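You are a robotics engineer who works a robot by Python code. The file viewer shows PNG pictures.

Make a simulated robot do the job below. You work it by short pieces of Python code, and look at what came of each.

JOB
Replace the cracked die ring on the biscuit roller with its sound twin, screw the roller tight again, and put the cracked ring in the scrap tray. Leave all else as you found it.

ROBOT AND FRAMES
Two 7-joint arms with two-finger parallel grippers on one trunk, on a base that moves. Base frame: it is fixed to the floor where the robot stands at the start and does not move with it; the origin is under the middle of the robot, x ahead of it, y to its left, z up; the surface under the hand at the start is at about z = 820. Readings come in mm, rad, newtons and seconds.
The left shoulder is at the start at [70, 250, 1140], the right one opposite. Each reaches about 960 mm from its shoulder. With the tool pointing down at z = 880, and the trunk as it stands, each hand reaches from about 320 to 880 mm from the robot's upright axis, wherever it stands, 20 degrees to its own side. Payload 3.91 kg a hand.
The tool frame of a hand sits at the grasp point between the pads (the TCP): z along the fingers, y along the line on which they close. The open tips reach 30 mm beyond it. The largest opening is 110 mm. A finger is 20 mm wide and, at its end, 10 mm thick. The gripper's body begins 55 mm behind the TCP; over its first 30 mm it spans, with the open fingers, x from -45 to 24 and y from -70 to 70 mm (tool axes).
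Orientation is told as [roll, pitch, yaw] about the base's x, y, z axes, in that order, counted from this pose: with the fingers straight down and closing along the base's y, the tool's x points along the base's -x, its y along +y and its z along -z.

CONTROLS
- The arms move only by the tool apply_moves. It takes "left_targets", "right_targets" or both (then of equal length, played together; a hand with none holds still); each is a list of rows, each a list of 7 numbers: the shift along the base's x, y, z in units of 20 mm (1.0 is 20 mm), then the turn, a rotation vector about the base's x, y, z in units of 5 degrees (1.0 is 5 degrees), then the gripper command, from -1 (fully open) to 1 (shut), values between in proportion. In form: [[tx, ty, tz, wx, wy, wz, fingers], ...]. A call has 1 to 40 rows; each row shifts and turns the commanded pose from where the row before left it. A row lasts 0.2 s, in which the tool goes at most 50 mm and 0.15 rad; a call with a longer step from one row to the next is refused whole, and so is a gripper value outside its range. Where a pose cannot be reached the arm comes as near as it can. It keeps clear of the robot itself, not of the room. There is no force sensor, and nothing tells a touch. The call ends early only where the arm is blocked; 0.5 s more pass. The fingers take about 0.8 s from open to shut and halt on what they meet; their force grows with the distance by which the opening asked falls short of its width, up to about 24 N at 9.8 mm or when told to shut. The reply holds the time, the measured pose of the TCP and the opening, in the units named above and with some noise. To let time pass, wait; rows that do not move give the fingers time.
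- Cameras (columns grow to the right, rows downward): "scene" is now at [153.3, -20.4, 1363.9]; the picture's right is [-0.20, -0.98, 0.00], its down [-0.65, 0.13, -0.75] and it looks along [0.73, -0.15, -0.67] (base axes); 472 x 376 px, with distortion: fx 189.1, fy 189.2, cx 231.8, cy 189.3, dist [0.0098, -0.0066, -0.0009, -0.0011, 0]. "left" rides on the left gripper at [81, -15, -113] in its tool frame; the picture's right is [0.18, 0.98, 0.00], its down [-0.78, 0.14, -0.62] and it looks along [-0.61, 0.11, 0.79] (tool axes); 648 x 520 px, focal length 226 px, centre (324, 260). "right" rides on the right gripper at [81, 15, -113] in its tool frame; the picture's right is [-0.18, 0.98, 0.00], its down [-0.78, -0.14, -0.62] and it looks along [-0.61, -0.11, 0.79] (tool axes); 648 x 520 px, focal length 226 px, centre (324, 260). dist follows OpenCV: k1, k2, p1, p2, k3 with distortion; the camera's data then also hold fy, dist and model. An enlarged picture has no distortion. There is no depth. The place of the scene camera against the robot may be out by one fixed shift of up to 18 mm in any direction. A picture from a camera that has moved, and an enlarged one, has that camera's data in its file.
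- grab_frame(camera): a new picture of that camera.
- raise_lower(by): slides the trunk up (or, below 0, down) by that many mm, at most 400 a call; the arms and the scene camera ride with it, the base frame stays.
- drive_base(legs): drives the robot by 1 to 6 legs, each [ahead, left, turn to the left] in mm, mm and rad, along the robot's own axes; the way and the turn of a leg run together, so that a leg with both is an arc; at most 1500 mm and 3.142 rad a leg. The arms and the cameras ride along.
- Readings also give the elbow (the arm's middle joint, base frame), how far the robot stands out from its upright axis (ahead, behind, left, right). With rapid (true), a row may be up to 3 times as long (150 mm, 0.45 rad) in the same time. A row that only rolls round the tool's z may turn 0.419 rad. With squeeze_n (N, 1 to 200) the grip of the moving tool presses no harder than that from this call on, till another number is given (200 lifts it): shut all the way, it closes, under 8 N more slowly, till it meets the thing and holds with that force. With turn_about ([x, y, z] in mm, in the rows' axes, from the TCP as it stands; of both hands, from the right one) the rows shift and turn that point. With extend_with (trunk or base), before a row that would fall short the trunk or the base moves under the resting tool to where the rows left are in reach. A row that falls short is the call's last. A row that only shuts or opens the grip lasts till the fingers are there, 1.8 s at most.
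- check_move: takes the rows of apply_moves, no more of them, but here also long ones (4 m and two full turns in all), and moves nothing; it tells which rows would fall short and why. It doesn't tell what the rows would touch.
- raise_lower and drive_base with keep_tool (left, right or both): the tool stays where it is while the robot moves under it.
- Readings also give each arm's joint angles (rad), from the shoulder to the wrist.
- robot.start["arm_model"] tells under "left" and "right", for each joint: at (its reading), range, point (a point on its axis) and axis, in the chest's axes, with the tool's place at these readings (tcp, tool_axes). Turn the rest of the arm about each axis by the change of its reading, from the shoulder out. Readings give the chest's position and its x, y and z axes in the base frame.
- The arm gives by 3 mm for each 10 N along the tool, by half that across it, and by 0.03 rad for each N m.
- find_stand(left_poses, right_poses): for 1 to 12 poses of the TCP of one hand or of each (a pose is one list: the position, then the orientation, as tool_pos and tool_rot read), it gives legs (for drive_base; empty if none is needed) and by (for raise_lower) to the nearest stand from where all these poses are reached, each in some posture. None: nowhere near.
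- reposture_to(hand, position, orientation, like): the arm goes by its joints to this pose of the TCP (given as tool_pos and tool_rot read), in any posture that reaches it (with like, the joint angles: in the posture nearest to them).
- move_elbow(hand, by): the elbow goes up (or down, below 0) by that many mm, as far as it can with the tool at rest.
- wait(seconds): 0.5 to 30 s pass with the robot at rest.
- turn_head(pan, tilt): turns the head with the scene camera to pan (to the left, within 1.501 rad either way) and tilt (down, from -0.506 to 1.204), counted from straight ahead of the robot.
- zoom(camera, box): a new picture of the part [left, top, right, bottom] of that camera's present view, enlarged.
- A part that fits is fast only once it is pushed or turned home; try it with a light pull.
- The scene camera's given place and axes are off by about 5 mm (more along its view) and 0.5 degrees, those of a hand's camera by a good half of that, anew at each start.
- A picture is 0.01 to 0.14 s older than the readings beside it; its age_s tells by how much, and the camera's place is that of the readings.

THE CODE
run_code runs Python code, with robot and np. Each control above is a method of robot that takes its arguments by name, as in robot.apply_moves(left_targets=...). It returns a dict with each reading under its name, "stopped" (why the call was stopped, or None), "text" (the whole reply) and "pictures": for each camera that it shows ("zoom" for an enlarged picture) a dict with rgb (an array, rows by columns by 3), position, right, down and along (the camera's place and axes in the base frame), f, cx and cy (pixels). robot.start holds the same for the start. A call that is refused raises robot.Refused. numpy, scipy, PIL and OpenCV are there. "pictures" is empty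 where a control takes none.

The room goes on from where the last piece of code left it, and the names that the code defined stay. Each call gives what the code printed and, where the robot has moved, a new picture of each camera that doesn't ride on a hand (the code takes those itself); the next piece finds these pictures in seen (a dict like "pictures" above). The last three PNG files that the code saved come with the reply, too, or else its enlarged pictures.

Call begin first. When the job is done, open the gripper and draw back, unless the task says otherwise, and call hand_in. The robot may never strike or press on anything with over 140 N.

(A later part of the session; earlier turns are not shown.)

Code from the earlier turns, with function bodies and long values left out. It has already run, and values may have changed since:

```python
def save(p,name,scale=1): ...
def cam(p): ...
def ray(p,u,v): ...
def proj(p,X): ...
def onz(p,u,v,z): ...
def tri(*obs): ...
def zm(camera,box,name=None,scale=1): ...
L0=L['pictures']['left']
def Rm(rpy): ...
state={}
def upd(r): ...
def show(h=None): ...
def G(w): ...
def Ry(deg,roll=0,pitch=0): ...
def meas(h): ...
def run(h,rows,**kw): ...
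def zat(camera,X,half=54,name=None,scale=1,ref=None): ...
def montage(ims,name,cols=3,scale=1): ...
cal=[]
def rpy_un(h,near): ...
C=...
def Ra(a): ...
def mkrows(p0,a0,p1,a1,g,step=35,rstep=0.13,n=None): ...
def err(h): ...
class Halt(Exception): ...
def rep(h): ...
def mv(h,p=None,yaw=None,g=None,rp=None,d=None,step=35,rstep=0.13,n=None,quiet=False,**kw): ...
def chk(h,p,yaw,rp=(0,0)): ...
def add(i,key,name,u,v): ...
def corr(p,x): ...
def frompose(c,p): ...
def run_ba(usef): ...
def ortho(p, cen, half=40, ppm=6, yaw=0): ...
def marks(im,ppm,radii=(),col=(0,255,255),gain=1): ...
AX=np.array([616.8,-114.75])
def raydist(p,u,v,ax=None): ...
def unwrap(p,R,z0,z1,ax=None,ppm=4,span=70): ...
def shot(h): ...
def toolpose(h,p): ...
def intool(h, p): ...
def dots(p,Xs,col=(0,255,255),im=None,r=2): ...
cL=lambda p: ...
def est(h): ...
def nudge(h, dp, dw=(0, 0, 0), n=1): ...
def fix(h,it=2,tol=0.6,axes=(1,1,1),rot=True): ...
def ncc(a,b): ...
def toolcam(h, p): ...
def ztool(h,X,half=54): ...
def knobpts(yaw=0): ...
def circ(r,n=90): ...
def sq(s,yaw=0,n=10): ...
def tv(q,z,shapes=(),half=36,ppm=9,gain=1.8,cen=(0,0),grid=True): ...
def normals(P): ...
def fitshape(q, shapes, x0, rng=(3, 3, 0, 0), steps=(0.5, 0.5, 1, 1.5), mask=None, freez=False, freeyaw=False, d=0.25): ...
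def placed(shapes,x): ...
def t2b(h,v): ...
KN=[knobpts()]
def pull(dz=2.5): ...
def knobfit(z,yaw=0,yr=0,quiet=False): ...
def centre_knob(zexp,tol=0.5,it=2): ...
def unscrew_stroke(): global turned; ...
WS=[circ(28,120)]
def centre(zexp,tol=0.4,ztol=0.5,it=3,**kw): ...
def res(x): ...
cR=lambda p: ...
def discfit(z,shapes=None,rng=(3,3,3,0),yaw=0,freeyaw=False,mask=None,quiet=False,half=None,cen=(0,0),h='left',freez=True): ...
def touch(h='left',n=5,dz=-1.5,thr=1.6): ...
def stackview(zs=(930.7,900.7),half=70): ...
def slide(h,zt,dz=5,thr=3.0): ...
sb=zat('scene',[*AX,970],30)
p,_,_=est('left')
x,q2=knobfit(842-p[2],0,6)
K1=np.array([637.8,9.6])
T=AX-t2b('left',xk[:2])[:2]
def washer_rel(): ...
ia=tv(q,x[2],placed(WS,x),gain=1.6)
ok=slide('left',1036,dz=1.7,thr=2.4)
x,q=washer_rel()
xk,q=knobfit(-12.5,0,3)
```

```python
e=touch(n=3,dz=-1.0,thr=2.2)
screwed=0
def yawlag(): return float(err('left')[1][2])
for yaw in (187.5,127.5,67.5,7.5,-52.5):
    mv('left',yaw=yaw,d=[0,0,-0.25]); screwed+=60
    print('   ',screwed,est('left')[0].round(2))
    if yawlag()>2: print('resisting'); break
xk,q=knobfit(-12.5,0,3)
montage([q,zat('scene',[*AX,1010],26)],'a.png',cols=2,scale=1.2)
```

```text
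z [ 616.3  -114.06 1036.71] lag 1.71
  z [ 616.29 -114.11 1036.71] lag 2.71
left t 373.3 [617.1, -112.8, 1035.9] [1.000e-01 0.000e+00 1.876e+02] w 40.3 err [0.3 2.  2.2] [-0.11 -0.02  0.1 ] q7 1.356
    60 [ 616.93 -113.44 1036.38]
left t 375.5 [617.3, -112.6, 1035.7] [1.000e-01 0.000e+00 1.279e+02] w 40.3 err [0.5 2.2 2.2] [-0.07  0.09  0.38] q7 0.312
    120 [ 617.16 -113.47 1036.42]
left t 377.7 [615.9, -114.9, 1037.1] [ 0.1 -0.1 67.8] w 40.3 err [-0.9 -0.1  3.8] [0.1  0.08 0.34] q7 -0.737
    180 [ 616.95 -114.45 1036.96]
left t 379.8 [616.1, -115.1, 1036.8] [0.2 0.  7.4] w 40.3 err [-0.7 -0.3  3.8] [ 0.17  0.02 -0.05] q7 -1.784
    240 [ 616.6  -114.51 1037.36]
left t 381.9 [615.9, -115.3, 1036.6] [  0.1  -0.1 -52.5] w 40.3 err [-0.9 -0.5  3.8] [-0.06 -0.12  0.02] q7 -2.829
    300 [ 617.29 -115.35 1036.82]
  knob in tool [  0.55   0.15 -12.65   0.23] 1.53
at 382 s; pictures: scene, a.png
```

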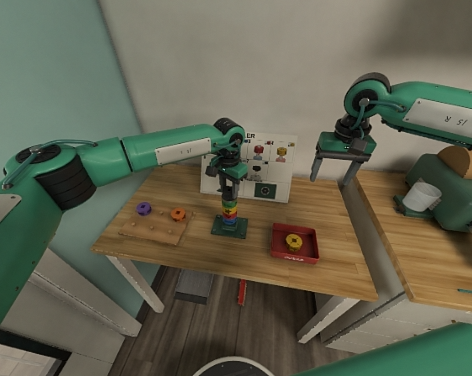

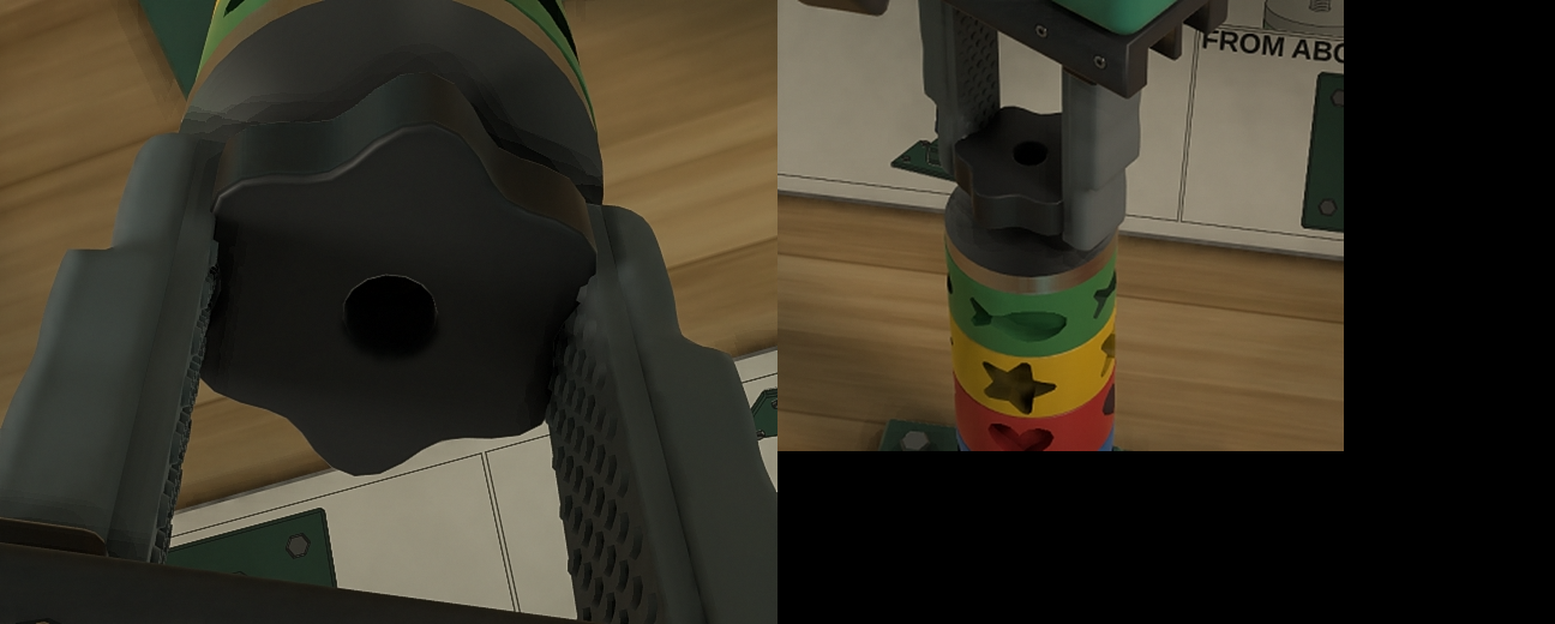

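```python
mv('left',d=[0,0,3.5]); up=pull(3.0); rep('left'); assert up<1.2
mv('left',d=[0,0,-3.0],quiet=True)
def screw_stroke(chunks=(187.5,127.5,67.5,7.5,-52.5)):
    global screwed
    mv('left',g=G(66),n=1,quiet=True); upd(robot.wait(seconds=0.5))
    mv('left',yaw=247.5,rstep=0.35,quiet=True)
    x,q=centre_knob(-12.7); print('  knob top',round(est('left')[0][2]+x[2],2))
    mv('left',g=1,n=1,quiet=True); upd(robot.wait(seconds=0.5)); rep('left')
    for yaw in chunks:
        dy=C['left']['a'][2]-yaw
        mv('left',yaw=yaw,d=[0,0,-dy/240],rstep=0.13); screwed+=dy
        xk,q=knobfit(-12.7,0,6)
        if yawlag()>1.2 or abs(xk[3])>2.5: print('resisting at',screwed); return True
    print('screwed',screwed); return False
tight=screw_stroke()
zat('scene',[*AX,1000],26,'a.png',1.5)
```

```text
left t 382.3 [615.9, -115.3, 1036.6] [  0.1  -0.1 -52.6] w 40.3 err [-0.9 -0.5  0.3] [-0.02 -0.16 -0.1 ] q7 -2.829
  pull: rose 0.0 of 3.0
left t 383.2 [616.0, -115.4, 1036.6] [  0.1  -0.1 -52.6] w 40.3 err [-0.8 -0.6 -2.7] [-0.02 -0.16 -0.1 ] q7 -2.829
  knob in tool [  1.06  -0.1  -11.53   0.24] 1.51
  knob in tool [ -0.96   0.06 -12.92  -0.02] 1.56
  knob in tool [  0.29  -0.24 -12.37   0.04] 1.52
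  knob top 1024.85
left t 390.9 [618.8, -113.3, 1038.4] [ 1.000e-01 -1.000e-01  2.476e+02] w 40.4 err [2.  1.5 2.2] [-0.13 -0.01  0.14] q7 2.398
left t 393.0 [619.6, -114.9, 1038.2] [ 0.000e+00 -1.000e-01  1.874e+02] w 40.4 err [ 2.8 -0.1  2.2] [-0.01  0.11 -0.13] q7 1.353
  knob in tool [  2.5    0.72 -15.05   0.36] 1.2
left t 395.1 [617.9, -114.6, 1037.3] [  0.    0.  127.5] w 40.4 err [1.1 0.2 1.5] [0.   0.   0.04] q7 0.312
  knob in tool [  2.68   0.03 -15.28  -0.22] 1.34
left t 397.2 [617.3, -115.2, 1037.7] [ 0.1  0.  67.6] w 40.4 err [ 0.5 -0.4  2.2] [0.04 0.11 0.05] q7 -0.735
  knob in tool [  2.22  -0.07 -14.74   0.12] 1.43
left t 399.3 [616.7, -115.6, 1037.2] [-0.1  0.   7.4] w 40.4 err [-0.1 -0.8  2. ] [-0.06 -0.01 -0.11] q7 -1.782
  knob in tool [  1.61  -0.02 -14.06  -0.24] 1.54
left t 401.4 [617.6, -113.8, 1037.0] [ -0.1  -0.1 -52.5] w 40.4 err [0.8 1.  2. ] [-0.08  0.01 -0.04] q7 -2.829
  knob in tool [  1.58   0.03 -13.99  -0.35] 1.55
screwed 600.0
at 401 s; pictures: scene, a.png
```

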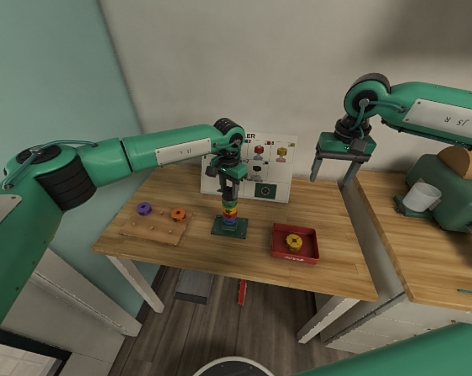

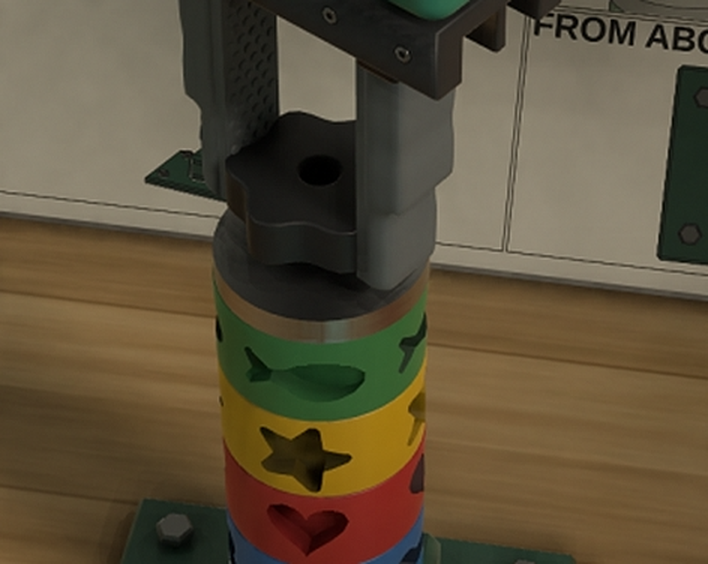

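```python
tight=screw_stroke()
if not tight: tight=screw_stroke(chunks=tuple(np.arange(217.5,-53,-30)))
zat('scene',[*AX,1000],26,'a.png',1.5)
```

```text
knob in tool [ -0.66   0.03 -14.37   0.02] 1.54
  knob in tool [  0.07   0.43 -13.4   -0.23] 1.52
  knob top 1023.18
left t 408.1 [617.5, -114.1, 1036.4] [ 1.000e-01 -2.000e-01  2.475e+02] w 40.4 err [0.7 0.7 1.4] [-0.23  0.03  0.03] q7 2.398
left t 410.3 [617.8, -114.5, 1035.4] [  0.2  -0.2 187.4] w 40.4 err [1.  0.3 0.7] [-0.2   0.21 -0.13] q7 1.349
  knob in tool [  2.99   0.18 -16.12   0.55] 1.31
left t 412.5 [617.7, -114.9, 1035.1] [ 1.000e-01 -1.000e-01  1.273e+02] w 40.4 err [ 0.9 -0.1  0.6] [ 0.06  0.12 -0.19] q7 0.305
  knob in tool [  2.19   0.07 -15.31  -0.36] 1.38
left t 414.7 [616.1, -114.9, 1034.6] [ 0.  -0.1 67. ] w 40.4 err [-0.7 -0.1  0.3] [ 0.05 -0.02 -0.46] q7 -0.742
  knob in tool [  1.06   0.02 -13.86  -0.58] 1.49
left t 416.8 [615.9, -114.6, 1034.3] [ 0.1 -0.1  7.3] w 40.4 err [-0.9  0.2  0.3] [ 0.13 -0.1  -0.17] q7 -1.78
  knob in tool [  1.79   0.1  -14.74  -0.59] 1.56
left t 418.9 [617.1, -114.2, 1036.2] [  0.1  -0.2 -53.1] w 40.4 err [0.3 0.6 2.5] [-0.1  -0.15 -0.56] q7 -2.834
  knob in tool [  1.13   0.21 -13.89   0.07] 1.5
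screwed 900.0
  knob in tool [  0.44   0.64 -13.35   0.37] 1.54
  knob in tool [  0.89   0.23 -13.58  -0.18] 1.51
  knob in tool [  0.11  -0.06 -12.4   -0.2 ] 1.52
  knob top 1021.66
left t 426.1 [616.7, -115.7, 1034.4] [  0.    0.  247.1] w 40.4 err [-0.1 -0.9  0.7] [ 0.    0.   -0.37] q7 2.388
left t 427.5 [616.6, -115.7, 1034.3] [ 1.000e-01 -1.000e-01  2.173e+02] w 40.4 err [-0.2 -0.9  0.7] [-0.08  0.01 -0.17] q7 1.871
  knob in tool [  3.15   0.17 -16.61   0.02] 1.44
left t 428.8 [616.6, -115.5, 1034.2] [ 0.000e+00 -1.000e-01  1.871e+02] w 40.4 err [-0.2 -0.7  0.7] [-0.01  0.11 -0.42] q7 1.344
  knob in tool [  1.33   0.58 -14.3   -0.34] 1.25
left t 430.1 [616.6, -115.5, 1034.0] [ 0.000e+00 -1.000e-01  1.571e+02] w 40.4 err [-0.2 -0.7  0.6] [ 0.02  0.05 -0.39] q7 0.824
  knob in tool [ -0.1   -0.03 -12.49   0.1 ] 1.25
left t 431.5 [616.7, -115.4, 1033.9] [ 1.000e-01 -1.000e-01  1.274e+02] w 40.4 err [-0.1 -0.6  0.7] [ 0.01  0.08 -0.13] q7 0.305
  knob in tool [ 1.050e+00  1.000e-02 -1.411e+01 -3.000e-01] 1.35
left t 432.9 [617.3, -114.8, 1034.1] [ 0.  -0.2 97.2] w 40.4 err [ 0.5 -0.   1. ] [ 0.17  0.02 -0.27] q7 -0.218
  knob in tool [  0.66  -0.09 -13.61  -0.25] 1.54
left t 434.2 [617.4, -114.8, 1034.0] [ 0.1 -0.1 67.3] w 40.4 err [ 0.6 -0.   1. ] [ 0.1   0.08 -0.18] q7 -0.738
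  knob in tool [ -0.09   0.05 -12.68   0.04] 1.5
left t 435.8 [617.4, -114.8, 1033.8] [ 0.  -0.1 37.2] w 40.4 err [ 0.6 -0.   0.9] [ 0.07 -0.09 -0.32] q7 -1.265
  knob in tool [  0.11   0.07 -12.83  -0.02] 1.33
left t 437.1 [617.4, -114.9, 1033.7] [0.  0.  7.2] w 40.4 err [ 0.6 -0.1  1. ] [ 0.    0.   -0.28] q7 -1.784
  knob in tool [  0.23   0.04 -13.06  -0.  ] 1.54
left t 438.4 [617.4, -115.0, 1033.6] [  0.   -0.2 -22.7] w 40.4 err [ 0.6 -0.2  1. ] [-0.07 -0.16 -0.25] q7 -2.307
  knob in tool [  0.27   0.07 -13.1   -0.05] 1.64
left t 439.8 [617.5, -115.1, 1032.9] [ -0.1  -0.1 -53. ] w 40.4 err [ 0.7 -0.3  0.4] [-0.08  0.01 -0.5 ] q7 -2.836
  knob in tool [  0.23   0.1  -12.92  -0.41] 1.45
screwed 1200.0
at 440 s; pictures: scene, a.png
```

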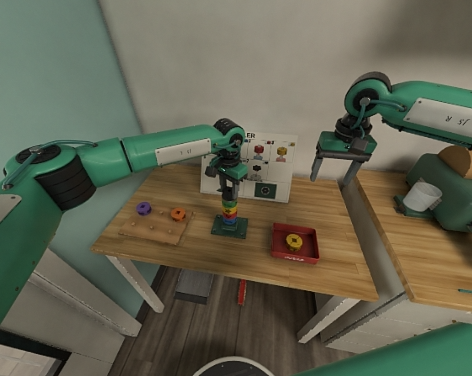

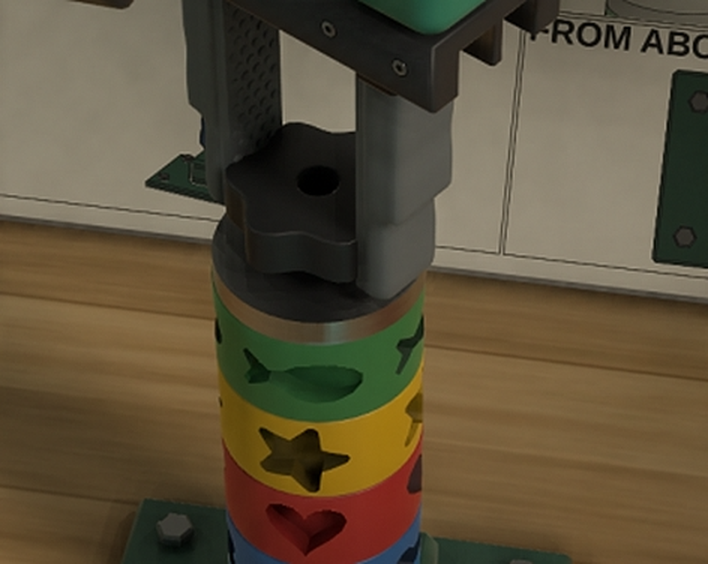

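```python
tight=screw_stroke(chunks=tuple(np.arange(232.5,-53,-15)))
print(tight,screwed,C['left'])
zat('scene',[*AX,1000],26,'a.png',1.5)
```

```text
knob in tool [  0.32  -0.89 -13.33  -0.11] 1.51
  knob in tool [  0.28   0.18 -13.16  -0.22] 1.49
  knob top 1021.28
left t 446.7 [618.1, -114.4, 1034.1] [1.000e-01 1.000e-01 2.473e+02] w 40.9 err [1.3 0.4 1.6] [ 0.03 -0.07 -0.2 ] q7 2.395
left t 447.7 [618.0, -114.4, 1034.1] [1.000e-01 1.000e-01 2.322e+02] w 40.9 err [1.2 0.4 1.7] [ 0.02 -0.16 -0.33] q7 2.133
  knob in tool [ -0.41  -0.   -13.06  -0.15] 1.33
left t 448.6 [618.0, -114.3, 1034.0] [2.000e-01 0.000e+00 2.173e+02] w 40.9 err [1.2 0.5 1.6] [-0.14 -0.1  -0.22] q7 1.874
  knob in tool [  3.     0.18 -17.3    0.26] 1.4
left t 449.7 [618.0, -114.2, 1034.0] [2.000e-01 0.000e+00 2.024e+02] w 40.9 err [1.2 0.6 1.7] [-0.16 -0.07 -0.06] q7 1.614
  knob in tool [  2.82   0.19 -16.93   0.05] 1.39
left t 450.6 [618.0, -114.2, 1033.9] [ 2.000e-01 -1.000e-01  1.872e+02] w 40.9 err [1.2 0.6 1.7] [-0.18  0.03 -0.3 ] q7 1.349
  knob in tool [  1.29   0.62 -15.14  -0.07] 1.25
left t 451.4 [618.0, -114.1, 1033.8] [ 1.000e-01 -1.000e-01  1.725e+02] w 40.9 err [1.2 0.7 1.6] [-0.05  0.06 -0.04] q7 1.094
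  knob in tool [  2.02   0.06 -16.02   0.04] 1.24
left t 452.8 [618.0, -114.0, 1033.8] [ 2.000e-01 -1.000e-01  1.573e+02] w 40.9 err [1.2 0.8 1.7] [-0.11  0.17 -0.22] q7 0.829
  knob in tool [  0.54   0.28 -14.52   1.09] 1.19
left t 453.8 [618.0, -113.9, 1033.7] [1.000e-01 1.000e-01 1.423e+02] w 40.9 err [1.2 0.9 1.6] [-0.08 -0.01 -0.23] q7 0.567
  knob in tool [ -0.3    0.   -13.3    0.37] 1.27
left t 454.7 [618.1, -113.9, 1033.6] [ 1.000e-01 -1.000e-01  1.271e+02] w 40.9 err [1.3 0.9 1.6] [ 0.01  0.08 -0.42] q7 0.304
  knob in tool [  0.83  -0.03 -14.78  -0.18] 1.38
left t 455.6 [617.9, -114.5, 1034.0] [1.000e-01 0.000e+00 1.124e+02] w 40.9 err [1.1 0.3 2.1] [-0.04  0.11 -0.09] q7 0.045
  knob in tool [  1.51   0.07 -15.62   0.37] 1.51
left t 456.5 [618.0, -114.5, 1033.9] [ 0.1  0.1 97.2] w 40.9 err [1.2 0.3 2. ] [-0.07  0.11 -0.27] q7 -0.216
  knob in tool [  1.53   0.11 -15.61   0.26] 1.56
left t 457.4 [618.1, -114.5, 1033.9] [ 0.1  0.  82.3] w 40.9 err [1.3 0.3 2.1] [ 0.01  0.06 -0.22] q7 -0.48
  knob in tool [ -0.72  -0.23 -12.81   0.07] 1.55
left t 458.3 [618.1, -114.5, 1033.8] [ 0.1 -0.1 67.3] w 40.9 err [1.3 0.3 2. ] [ 0.1   0.08 -0.18] q7 -0.74
  knob in tool [ -0.09   0.02 -13.5    0.17] 1.51
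left t 459.2 [618.2, -114.6, 1033.8] [ 0.1  0.  52.3] w 40.9 err [1.4 0.2 2.1] [ 0.03  0.05 -0.19] q7 -1.002
  knob in tool [  1.15   0.04 -15.05  -0.16] 1.44
left t 460.1 [618.3, -114.7, 1033.7] [ 0.1  0.  37.2] w 40.9 err [1.5 0.1 2.1] [ 0.09  0.07 -0.26] q7 -1.26
  knob in tool [  1.34  -0.02 -15.38   0.04] 1.32
left t 461.0 [618.3, -114.7, 1033.7] [ 0.1 -0.1 22.5] w 40.9 err [1.5 0.1 2.1] [ 0.1  -0.08  0.02] q7 -1.518
  knob in tool [ -0.13   0.06 -13.4    0.1 ] 1.46
left t 461.9 [618.3, -114.8, 1033.6] [0.1 0.1 7.6] w 40.9 err [ 1.5 -0.   2.1] [0.05 0.06 0.06] q7 -1.782
  knob in tool [  1.22   0.03 -15.17   0.07] 1.57
left t 462.8 [618.3, -114.9, 1033.5] [ 0.1  0.  -7.7] w 40.9 err [ 1.5 -0.1  2.1] [ 0.11 -0.02 -0.23] q7 -2.046
  knob in tool [ -0.     0.04 -13.67  -0.  ] 1.56
left t 463.7 [618.3, -115.0, 1033.5] [  0.1   0.1 -22.5] w 40.9 err [ 1.5 -0.2  2.1] [0.13 0.01 0.04] q7 -2.306
  knob in tool [ -0.02   0.04 -13.56  -0.04] 1.63
left t 464.6 [615.9, -115.5, 1033.2] [  0.1  -0.1 -37.6] w 40.9 err [-0.9 -0.7  1.9] [ 0.06 -0.12 -0.09] q7 -2.566
  knob in tool [  0.11   0.07 -13.8   -0.3 ] 1.69
left t 465.5 [615.9, -115.5, 1033.1] [  0.2   0.  -52.2] w 40.9 err [-0.9 -0.7  1.8] [ 0.14 -0.18  0.3 ] q7 -2.82
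  knob in tool [ -0.2    0.13 -13.19  -0.43] 1.44
screwed 1500.0
False 1500.0 {'p': array([ 616.78916255, -114.76279088, 1031.25      ]), 'a': array([  0. ,   0. , -52.5]), 'g': 1}
at 465 s; pictures: scene, a.png
```

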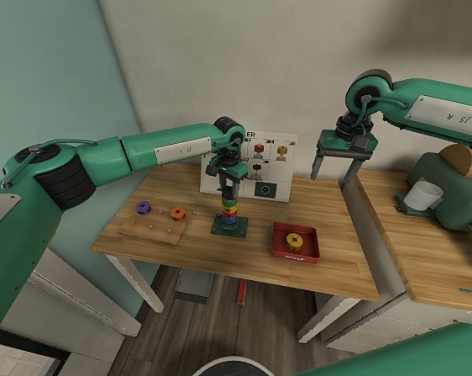

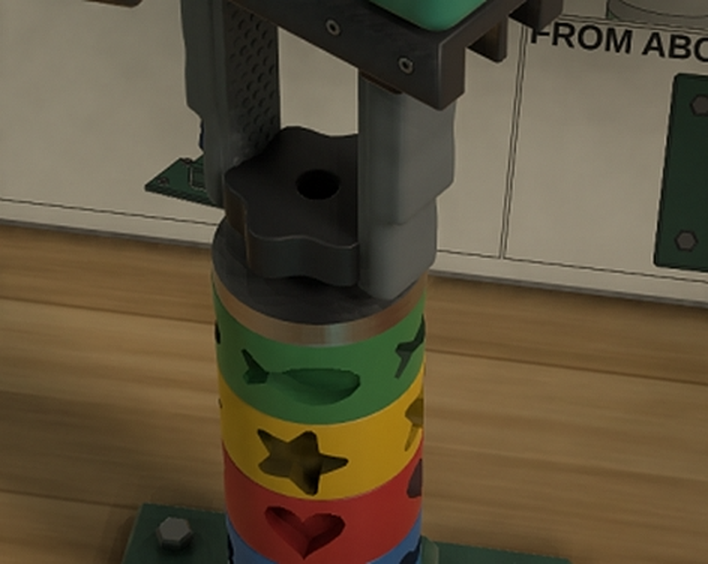

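```python
mv('left',g=G(66),n=1,quiet=True); upd(robot.wait(seconds=0.5))
mv('left',yaw=7.5,rstep=0.3,quiet=True)
x,q=centre_knob(-12.5); print('  knob top',round(est('left')[0][2]+x[2],2),'lobe yaw',round(rpy_un('left',0)[2]+x[3],2))
mv('left',g=1,n=1,quiet=True); upd(robot.wait(seconds=0.5)); rep('left')
def tighten(n,dy=3,lim=2.0):
    for i in range(n):
        mv('left',yaw=C['left']['a'][2]-dy,n=2,quiet=True)
        xk,q=knobfit(-12.5,0,9,quiet=True); ya=rpy_un('left',0)[2]
        print('cmd',round(C['left']['a'][2],1),'hand',round(ya,2),'lag',round(yawlag(),2),'w',state['left_width'],'knob in hand',xk.round(2),'knob yaw',round(ya+xk[3],2))
        if yawlag()>lim or abs(xk[3])>4: break
    return q
q=tighten(8)
montage([q,zat('scene',[*AX,970],32)],'a.png',cols=2,scale=1.3)
```

```text
knob in tool [  1.11   0.17 -16.14   0.57] 1.54
  knob in tool [  0.85   0.37 -13.4    0.57] 1.55
  knob in tool [ -0.75   0.65 -11.44   0.63] 1.56
  knob top 1017.6 lobe yaw 7.73
left t 470.9 [617.4, -113.6, 1029.1] [-0.1 -0.3  7. ] w 40.8 err [ 0.6  1.2 -2.2] [-0.08 -0.3  -0.45] q7 -1.791
cmd 4.5 hand 4.7 lag 0.2 w 40.8 knob in hand [ -0.5    0.1  -10.68   0.48] knob yaw 5.18
cmd 1.5 hand 1.89 lag 0.39 w 40.8 knob in hand [ -0.47   0.09 -10.69   0.54] knob yaw 2.43
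cmd -1.5 hand -0.97 lag 0.53 w 40.8 knob in hand [ -0.46   0.09 -10.72   0.55] knob yaw -0.42
cmd -4.5 hand -4.3 lag 0.2 w 40.8 knob in hand [ -0.44   0.09 -10.78   0.6 ] knob yaw -3.7
cmd -7.5 hand -7.1 lag 0.4 w 40.8 knob in hand [ -0.15   0.12 -11.1    0.32] knob yaw -6.78
cmd -10.5 hand -10.26 lag 0.24 w 40.8 knob in hand [ -0.2    0.1  -11.02   0.33] knob yaw -9.92
cmd -13.5 hand -13.06 lag 0.44 w 40.8 knob in hand [ -0.22   0.09 -10.98   0.25] knob yaw -12.82
cmd -16.5 hand -16.1 lag 0.4 w 40.8 knob in hand [ -0.18   0.13 -11.03   0.3 ] knob yaw -15.8
at 477 s; pictures: scene, a.png
```

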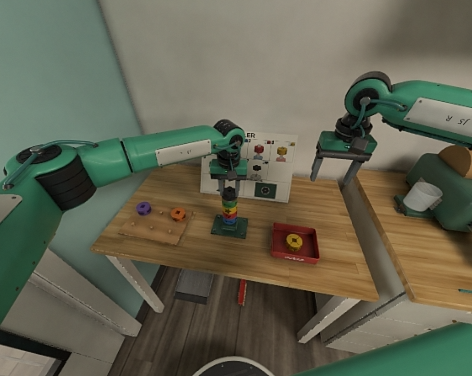

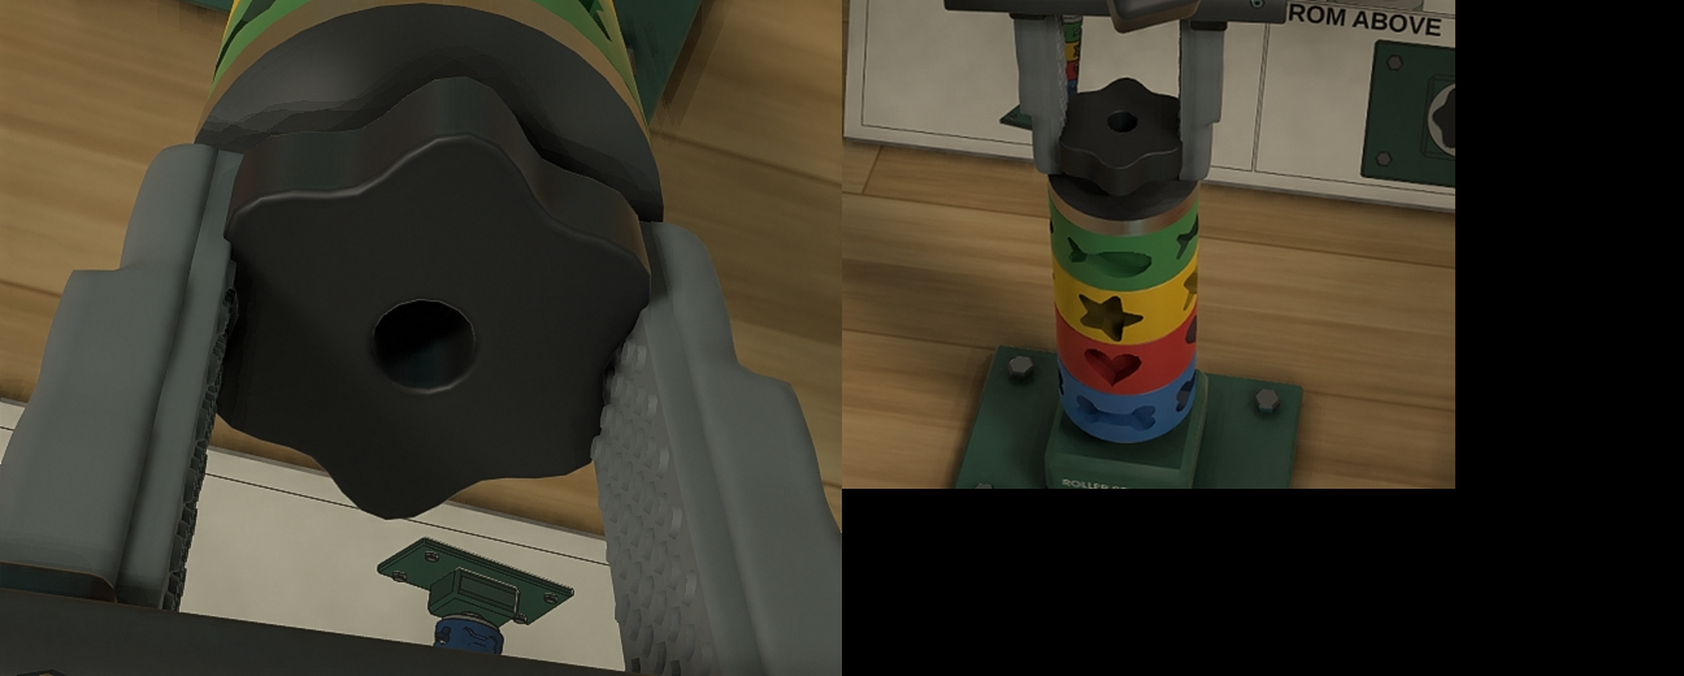

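```python
q=tighten(9,dy=4)
montage([q,zat('scene',[*AX,970],32)],'a.png',cols=2,scale=1.3)
```

```text
cmd -20.5 hand -20.05 lag 0.45 w 40.8 knob in hand [-1.00e-02  1.40e-01 -1.12e+01  2.00e-02] knob yaw -20.03
cmd -24.5 hand -24.12 lag 0.38 w 40.6 knob in hand [  0.12   0.08 -11.31  -0.39] knob yaw -24.51
cmd -28.5 hand -28.19 lag 0.31 w 40.6 knob in hand [  0.11   0.09 -11.29  -0.47] knob yaw -28.65
cmd -32.5 hand -32.14 lag 0.36 w 40.6 knob in hand [-3.800e-01  1.000e-02 -1.087e+01  7.000e-02] knob yaw -32.08
cmd -36.5 hand -35.7 lag 0.8 w 40.4 knob in hand [-3.800e-01  1.000e-02 -1.087e+01  1.300e-01] knob yaw -35.56
cmd -40.5 hand -38.33 lag 2.17 w 41.8 knob in hand [ -0.29  -0.02 -10.72   1.98] knob yaw -36.35
at 481 s; pictures: scene, a.png
```

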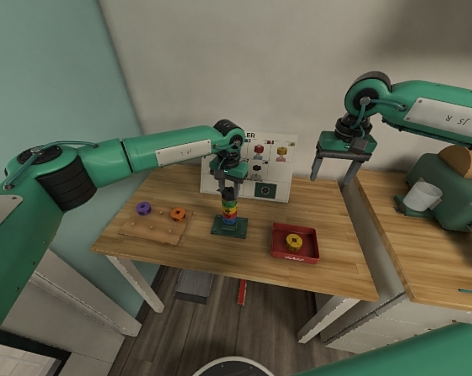

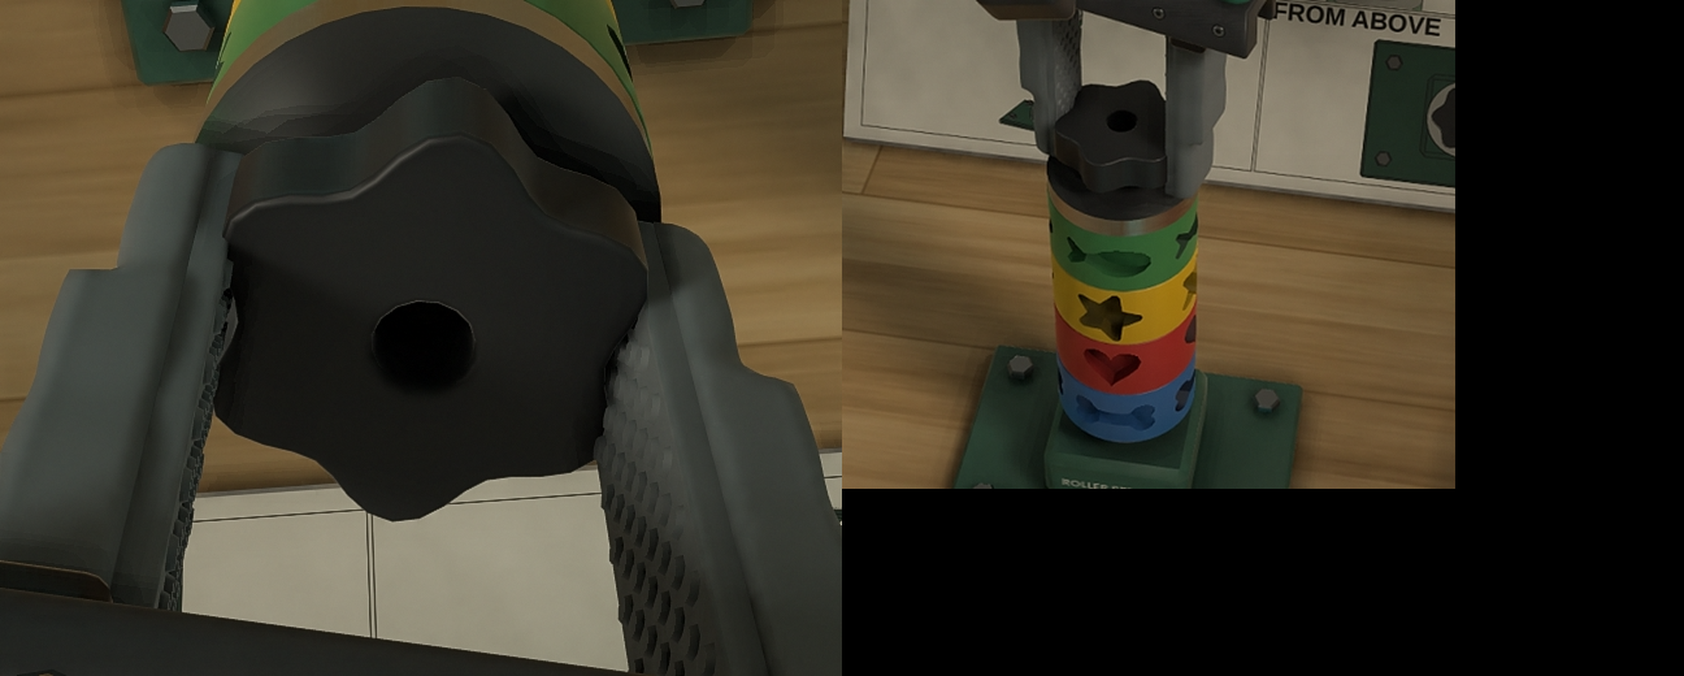

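```python
q=tighten(1,dy=2.5,lim=3)
mv('left',yaw=-37.5,n=2); mv('left',g=G(70),n=1); upd(robot.wait(seconds=0.5))
xk,q=knobfit(-11,0,9); print('knob yaw',rpy_un('left',0)[2]+xk[3],'top',est('left')[0][2]+xk[2])
mv('left',[*AX,1075],step=12)
mv('left',[590,-100,1085],-55,rp=(-4,-28),g=-1); upd(robot.wait(seconds=0.5))
f=shot('left'); zf=zat('left',[*AX,945],100,ref=f)
montage([cal[8]['z2'],zf],'a.png',cols=2,scale=1.3)
montage([unwrap(cL(cal[8]['z2']),28,850,1030),unwrap(cL(zf),28,850,1030),unwrap(cL(cal[8]['z2']),22,850,1030),unwrap(cL(zf),22,850,1030)],'b.png',cols=4,scale=1.2)
```

```text
cmd -43.0 hand -40.68 lag 2.32 w 42.4 knob in hand [  0.19  -0.12 -10.49   4.49] knob yaw -36.19
left t 482.2 [616.8, -114.7, 1029.6] [  0.2   0.2 -38.3] w 41.6 err [ 0.   0.1 -1.7] [ 0.28  0.08 -0.83] q7 -2.581
left t 483.5 [617.9, -113.6, 1029.8] [  0.4  -0.1 -37.8] w 69.6 err [ 1.1  1.2 -1.5] [ 0.28 -0.29 -0.26] q7 -2.573
  knob in tool [  0.09  -1.42 -10.89   2.81] 1.79
knob yaw -34.94382317211915 top 1019.0429929562298
left t 485.2 [618.3, -114.3, 1074.6] [  0.4  -0.2 -37.8] w 69.6 err [ 1.5  0.5 -0.4] [ 0.21 -0.38 -0.26] q7 -2.574
left t 486.7 [590.7, -99.9, 1084.3] [ -3.5 -28.1 -55.3] w 109.5 err [ 0.7  0.1 -0.7] [ 0.19 -0.41 -0.11] q7 -2.698
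at 487 s; pictures: scene, a.png, b.png
```

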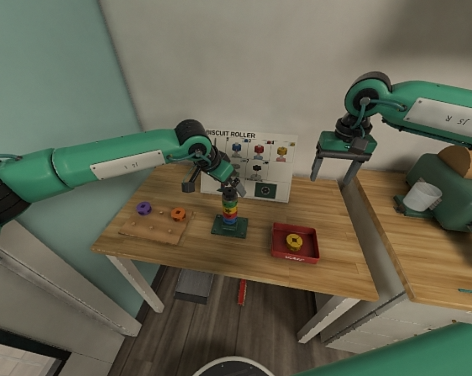

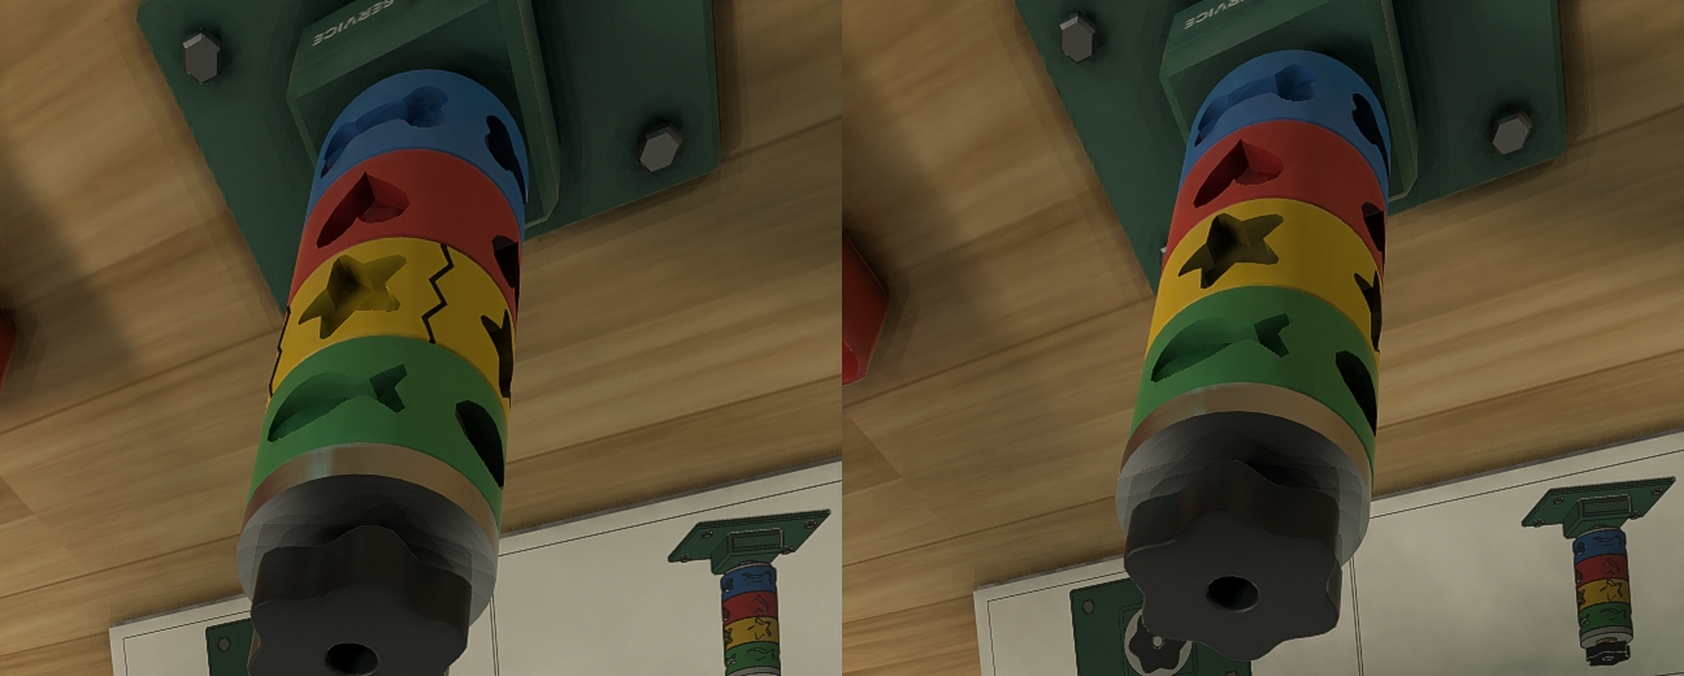

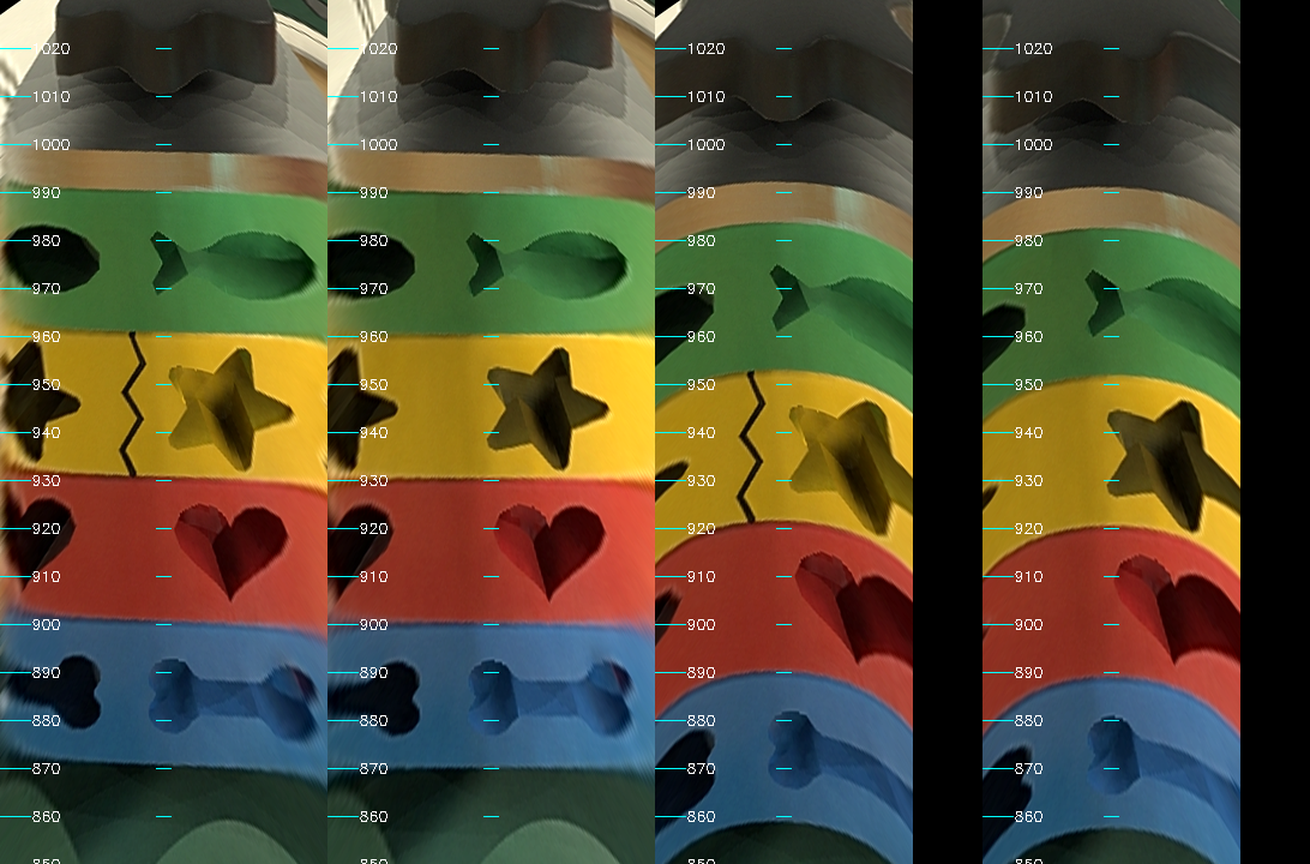

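```python
mv('left',[570,-60,1120],-20,rp=(0,0)); mv('left',[520,160,1150],0)
mv('right',g=-1,n=1); upd(robot.wait(seconds=1.0))
f=shot('left'); fl=cL(f)
montage([ortho(cL(L0),[660,150,862],150,2),ortho(fl,[660,150,862],150,2)],'b.png',cols=2)
zm('scene',[105,120,335,290],'a.png',2.2); show()
```

```text
left t 489.0 [571.9, -59.1, 1119.7] [  0.2  -0.1 -20.3] w 109.5 err [ 1.9  0.9 -0.3] [ 0.14 -0.11 -0.28] q7 -2.149
left t 491.0 [520.9, 159.1, 1149.8] [ 0.5  0.1 -0.2] w 109.5 err [ 0.9 -0.9 -0.2] [ 0.46  0.06 -0.17] q7 -1.911
right t 491.6 [487.1, -368.1, 1152.4] [  0.3  -0.1 -21.3] w 110.0 err [-2.9  1.9  2.4] [ 0.12 -0.17 -0.01] q7 -1.977
left [520.7, 159.3, 1149.8] [0.008, 0.001, -0.003] w 109.5 q [1.789, 0.721, -1.546, 1.943, -1.361, 1.676, -1.911] elb [376.0, 498.5, 1302.6]
right [487.0, -368.1, 1152.3] [0.006, 0.0, -0.372] w 110.0 q [2.122, 1.208, -1.911, 2.023, -1.323, 1.641, -1.977] elb [211.0, -617.9, 1309.7]
at 493 s; pictures: scene, b.png, a.png
```

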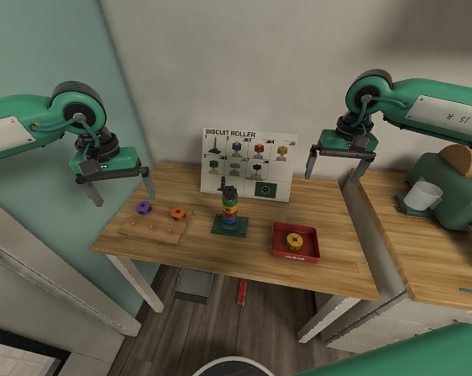

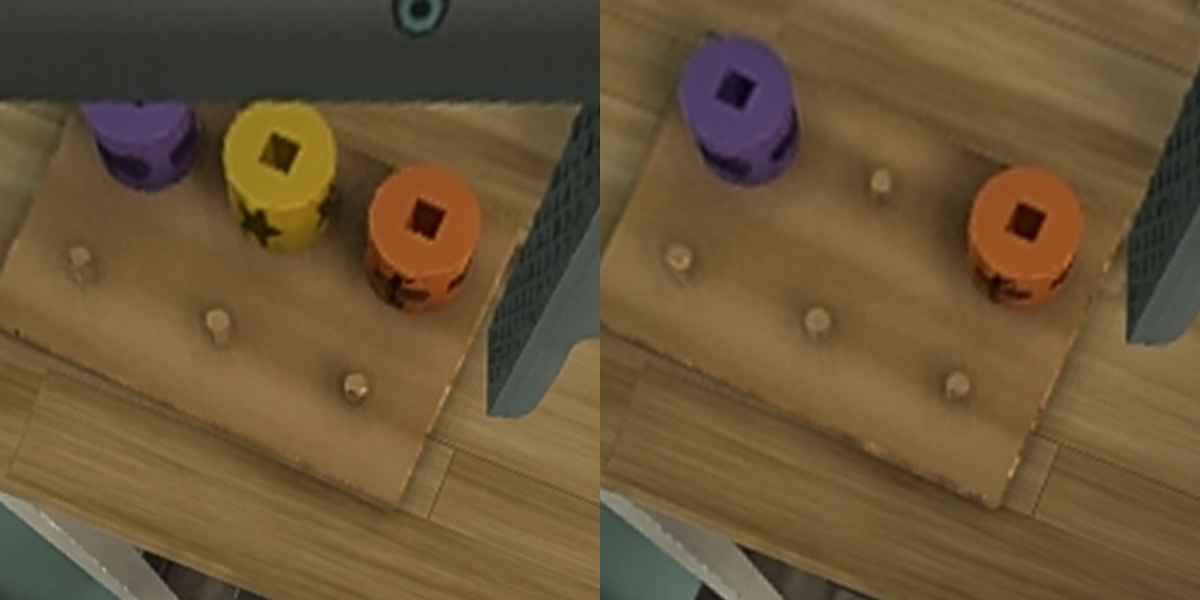

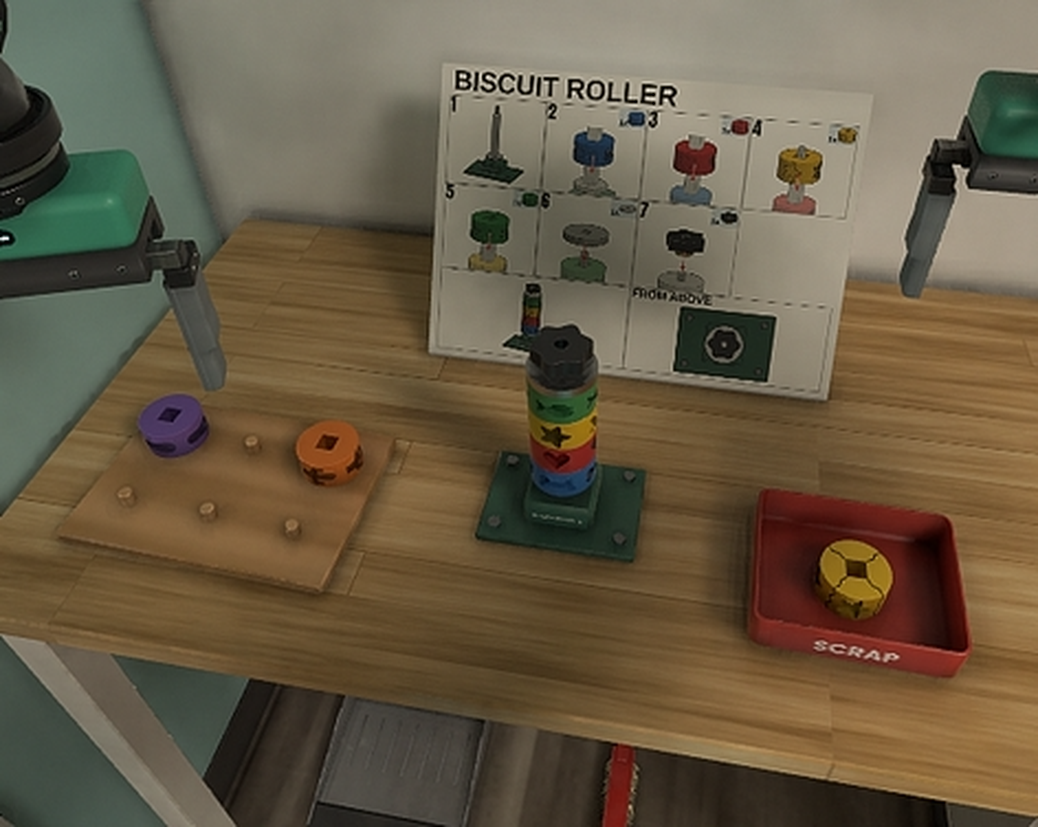

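Request:
hand_in()

```text
Handed in.
```

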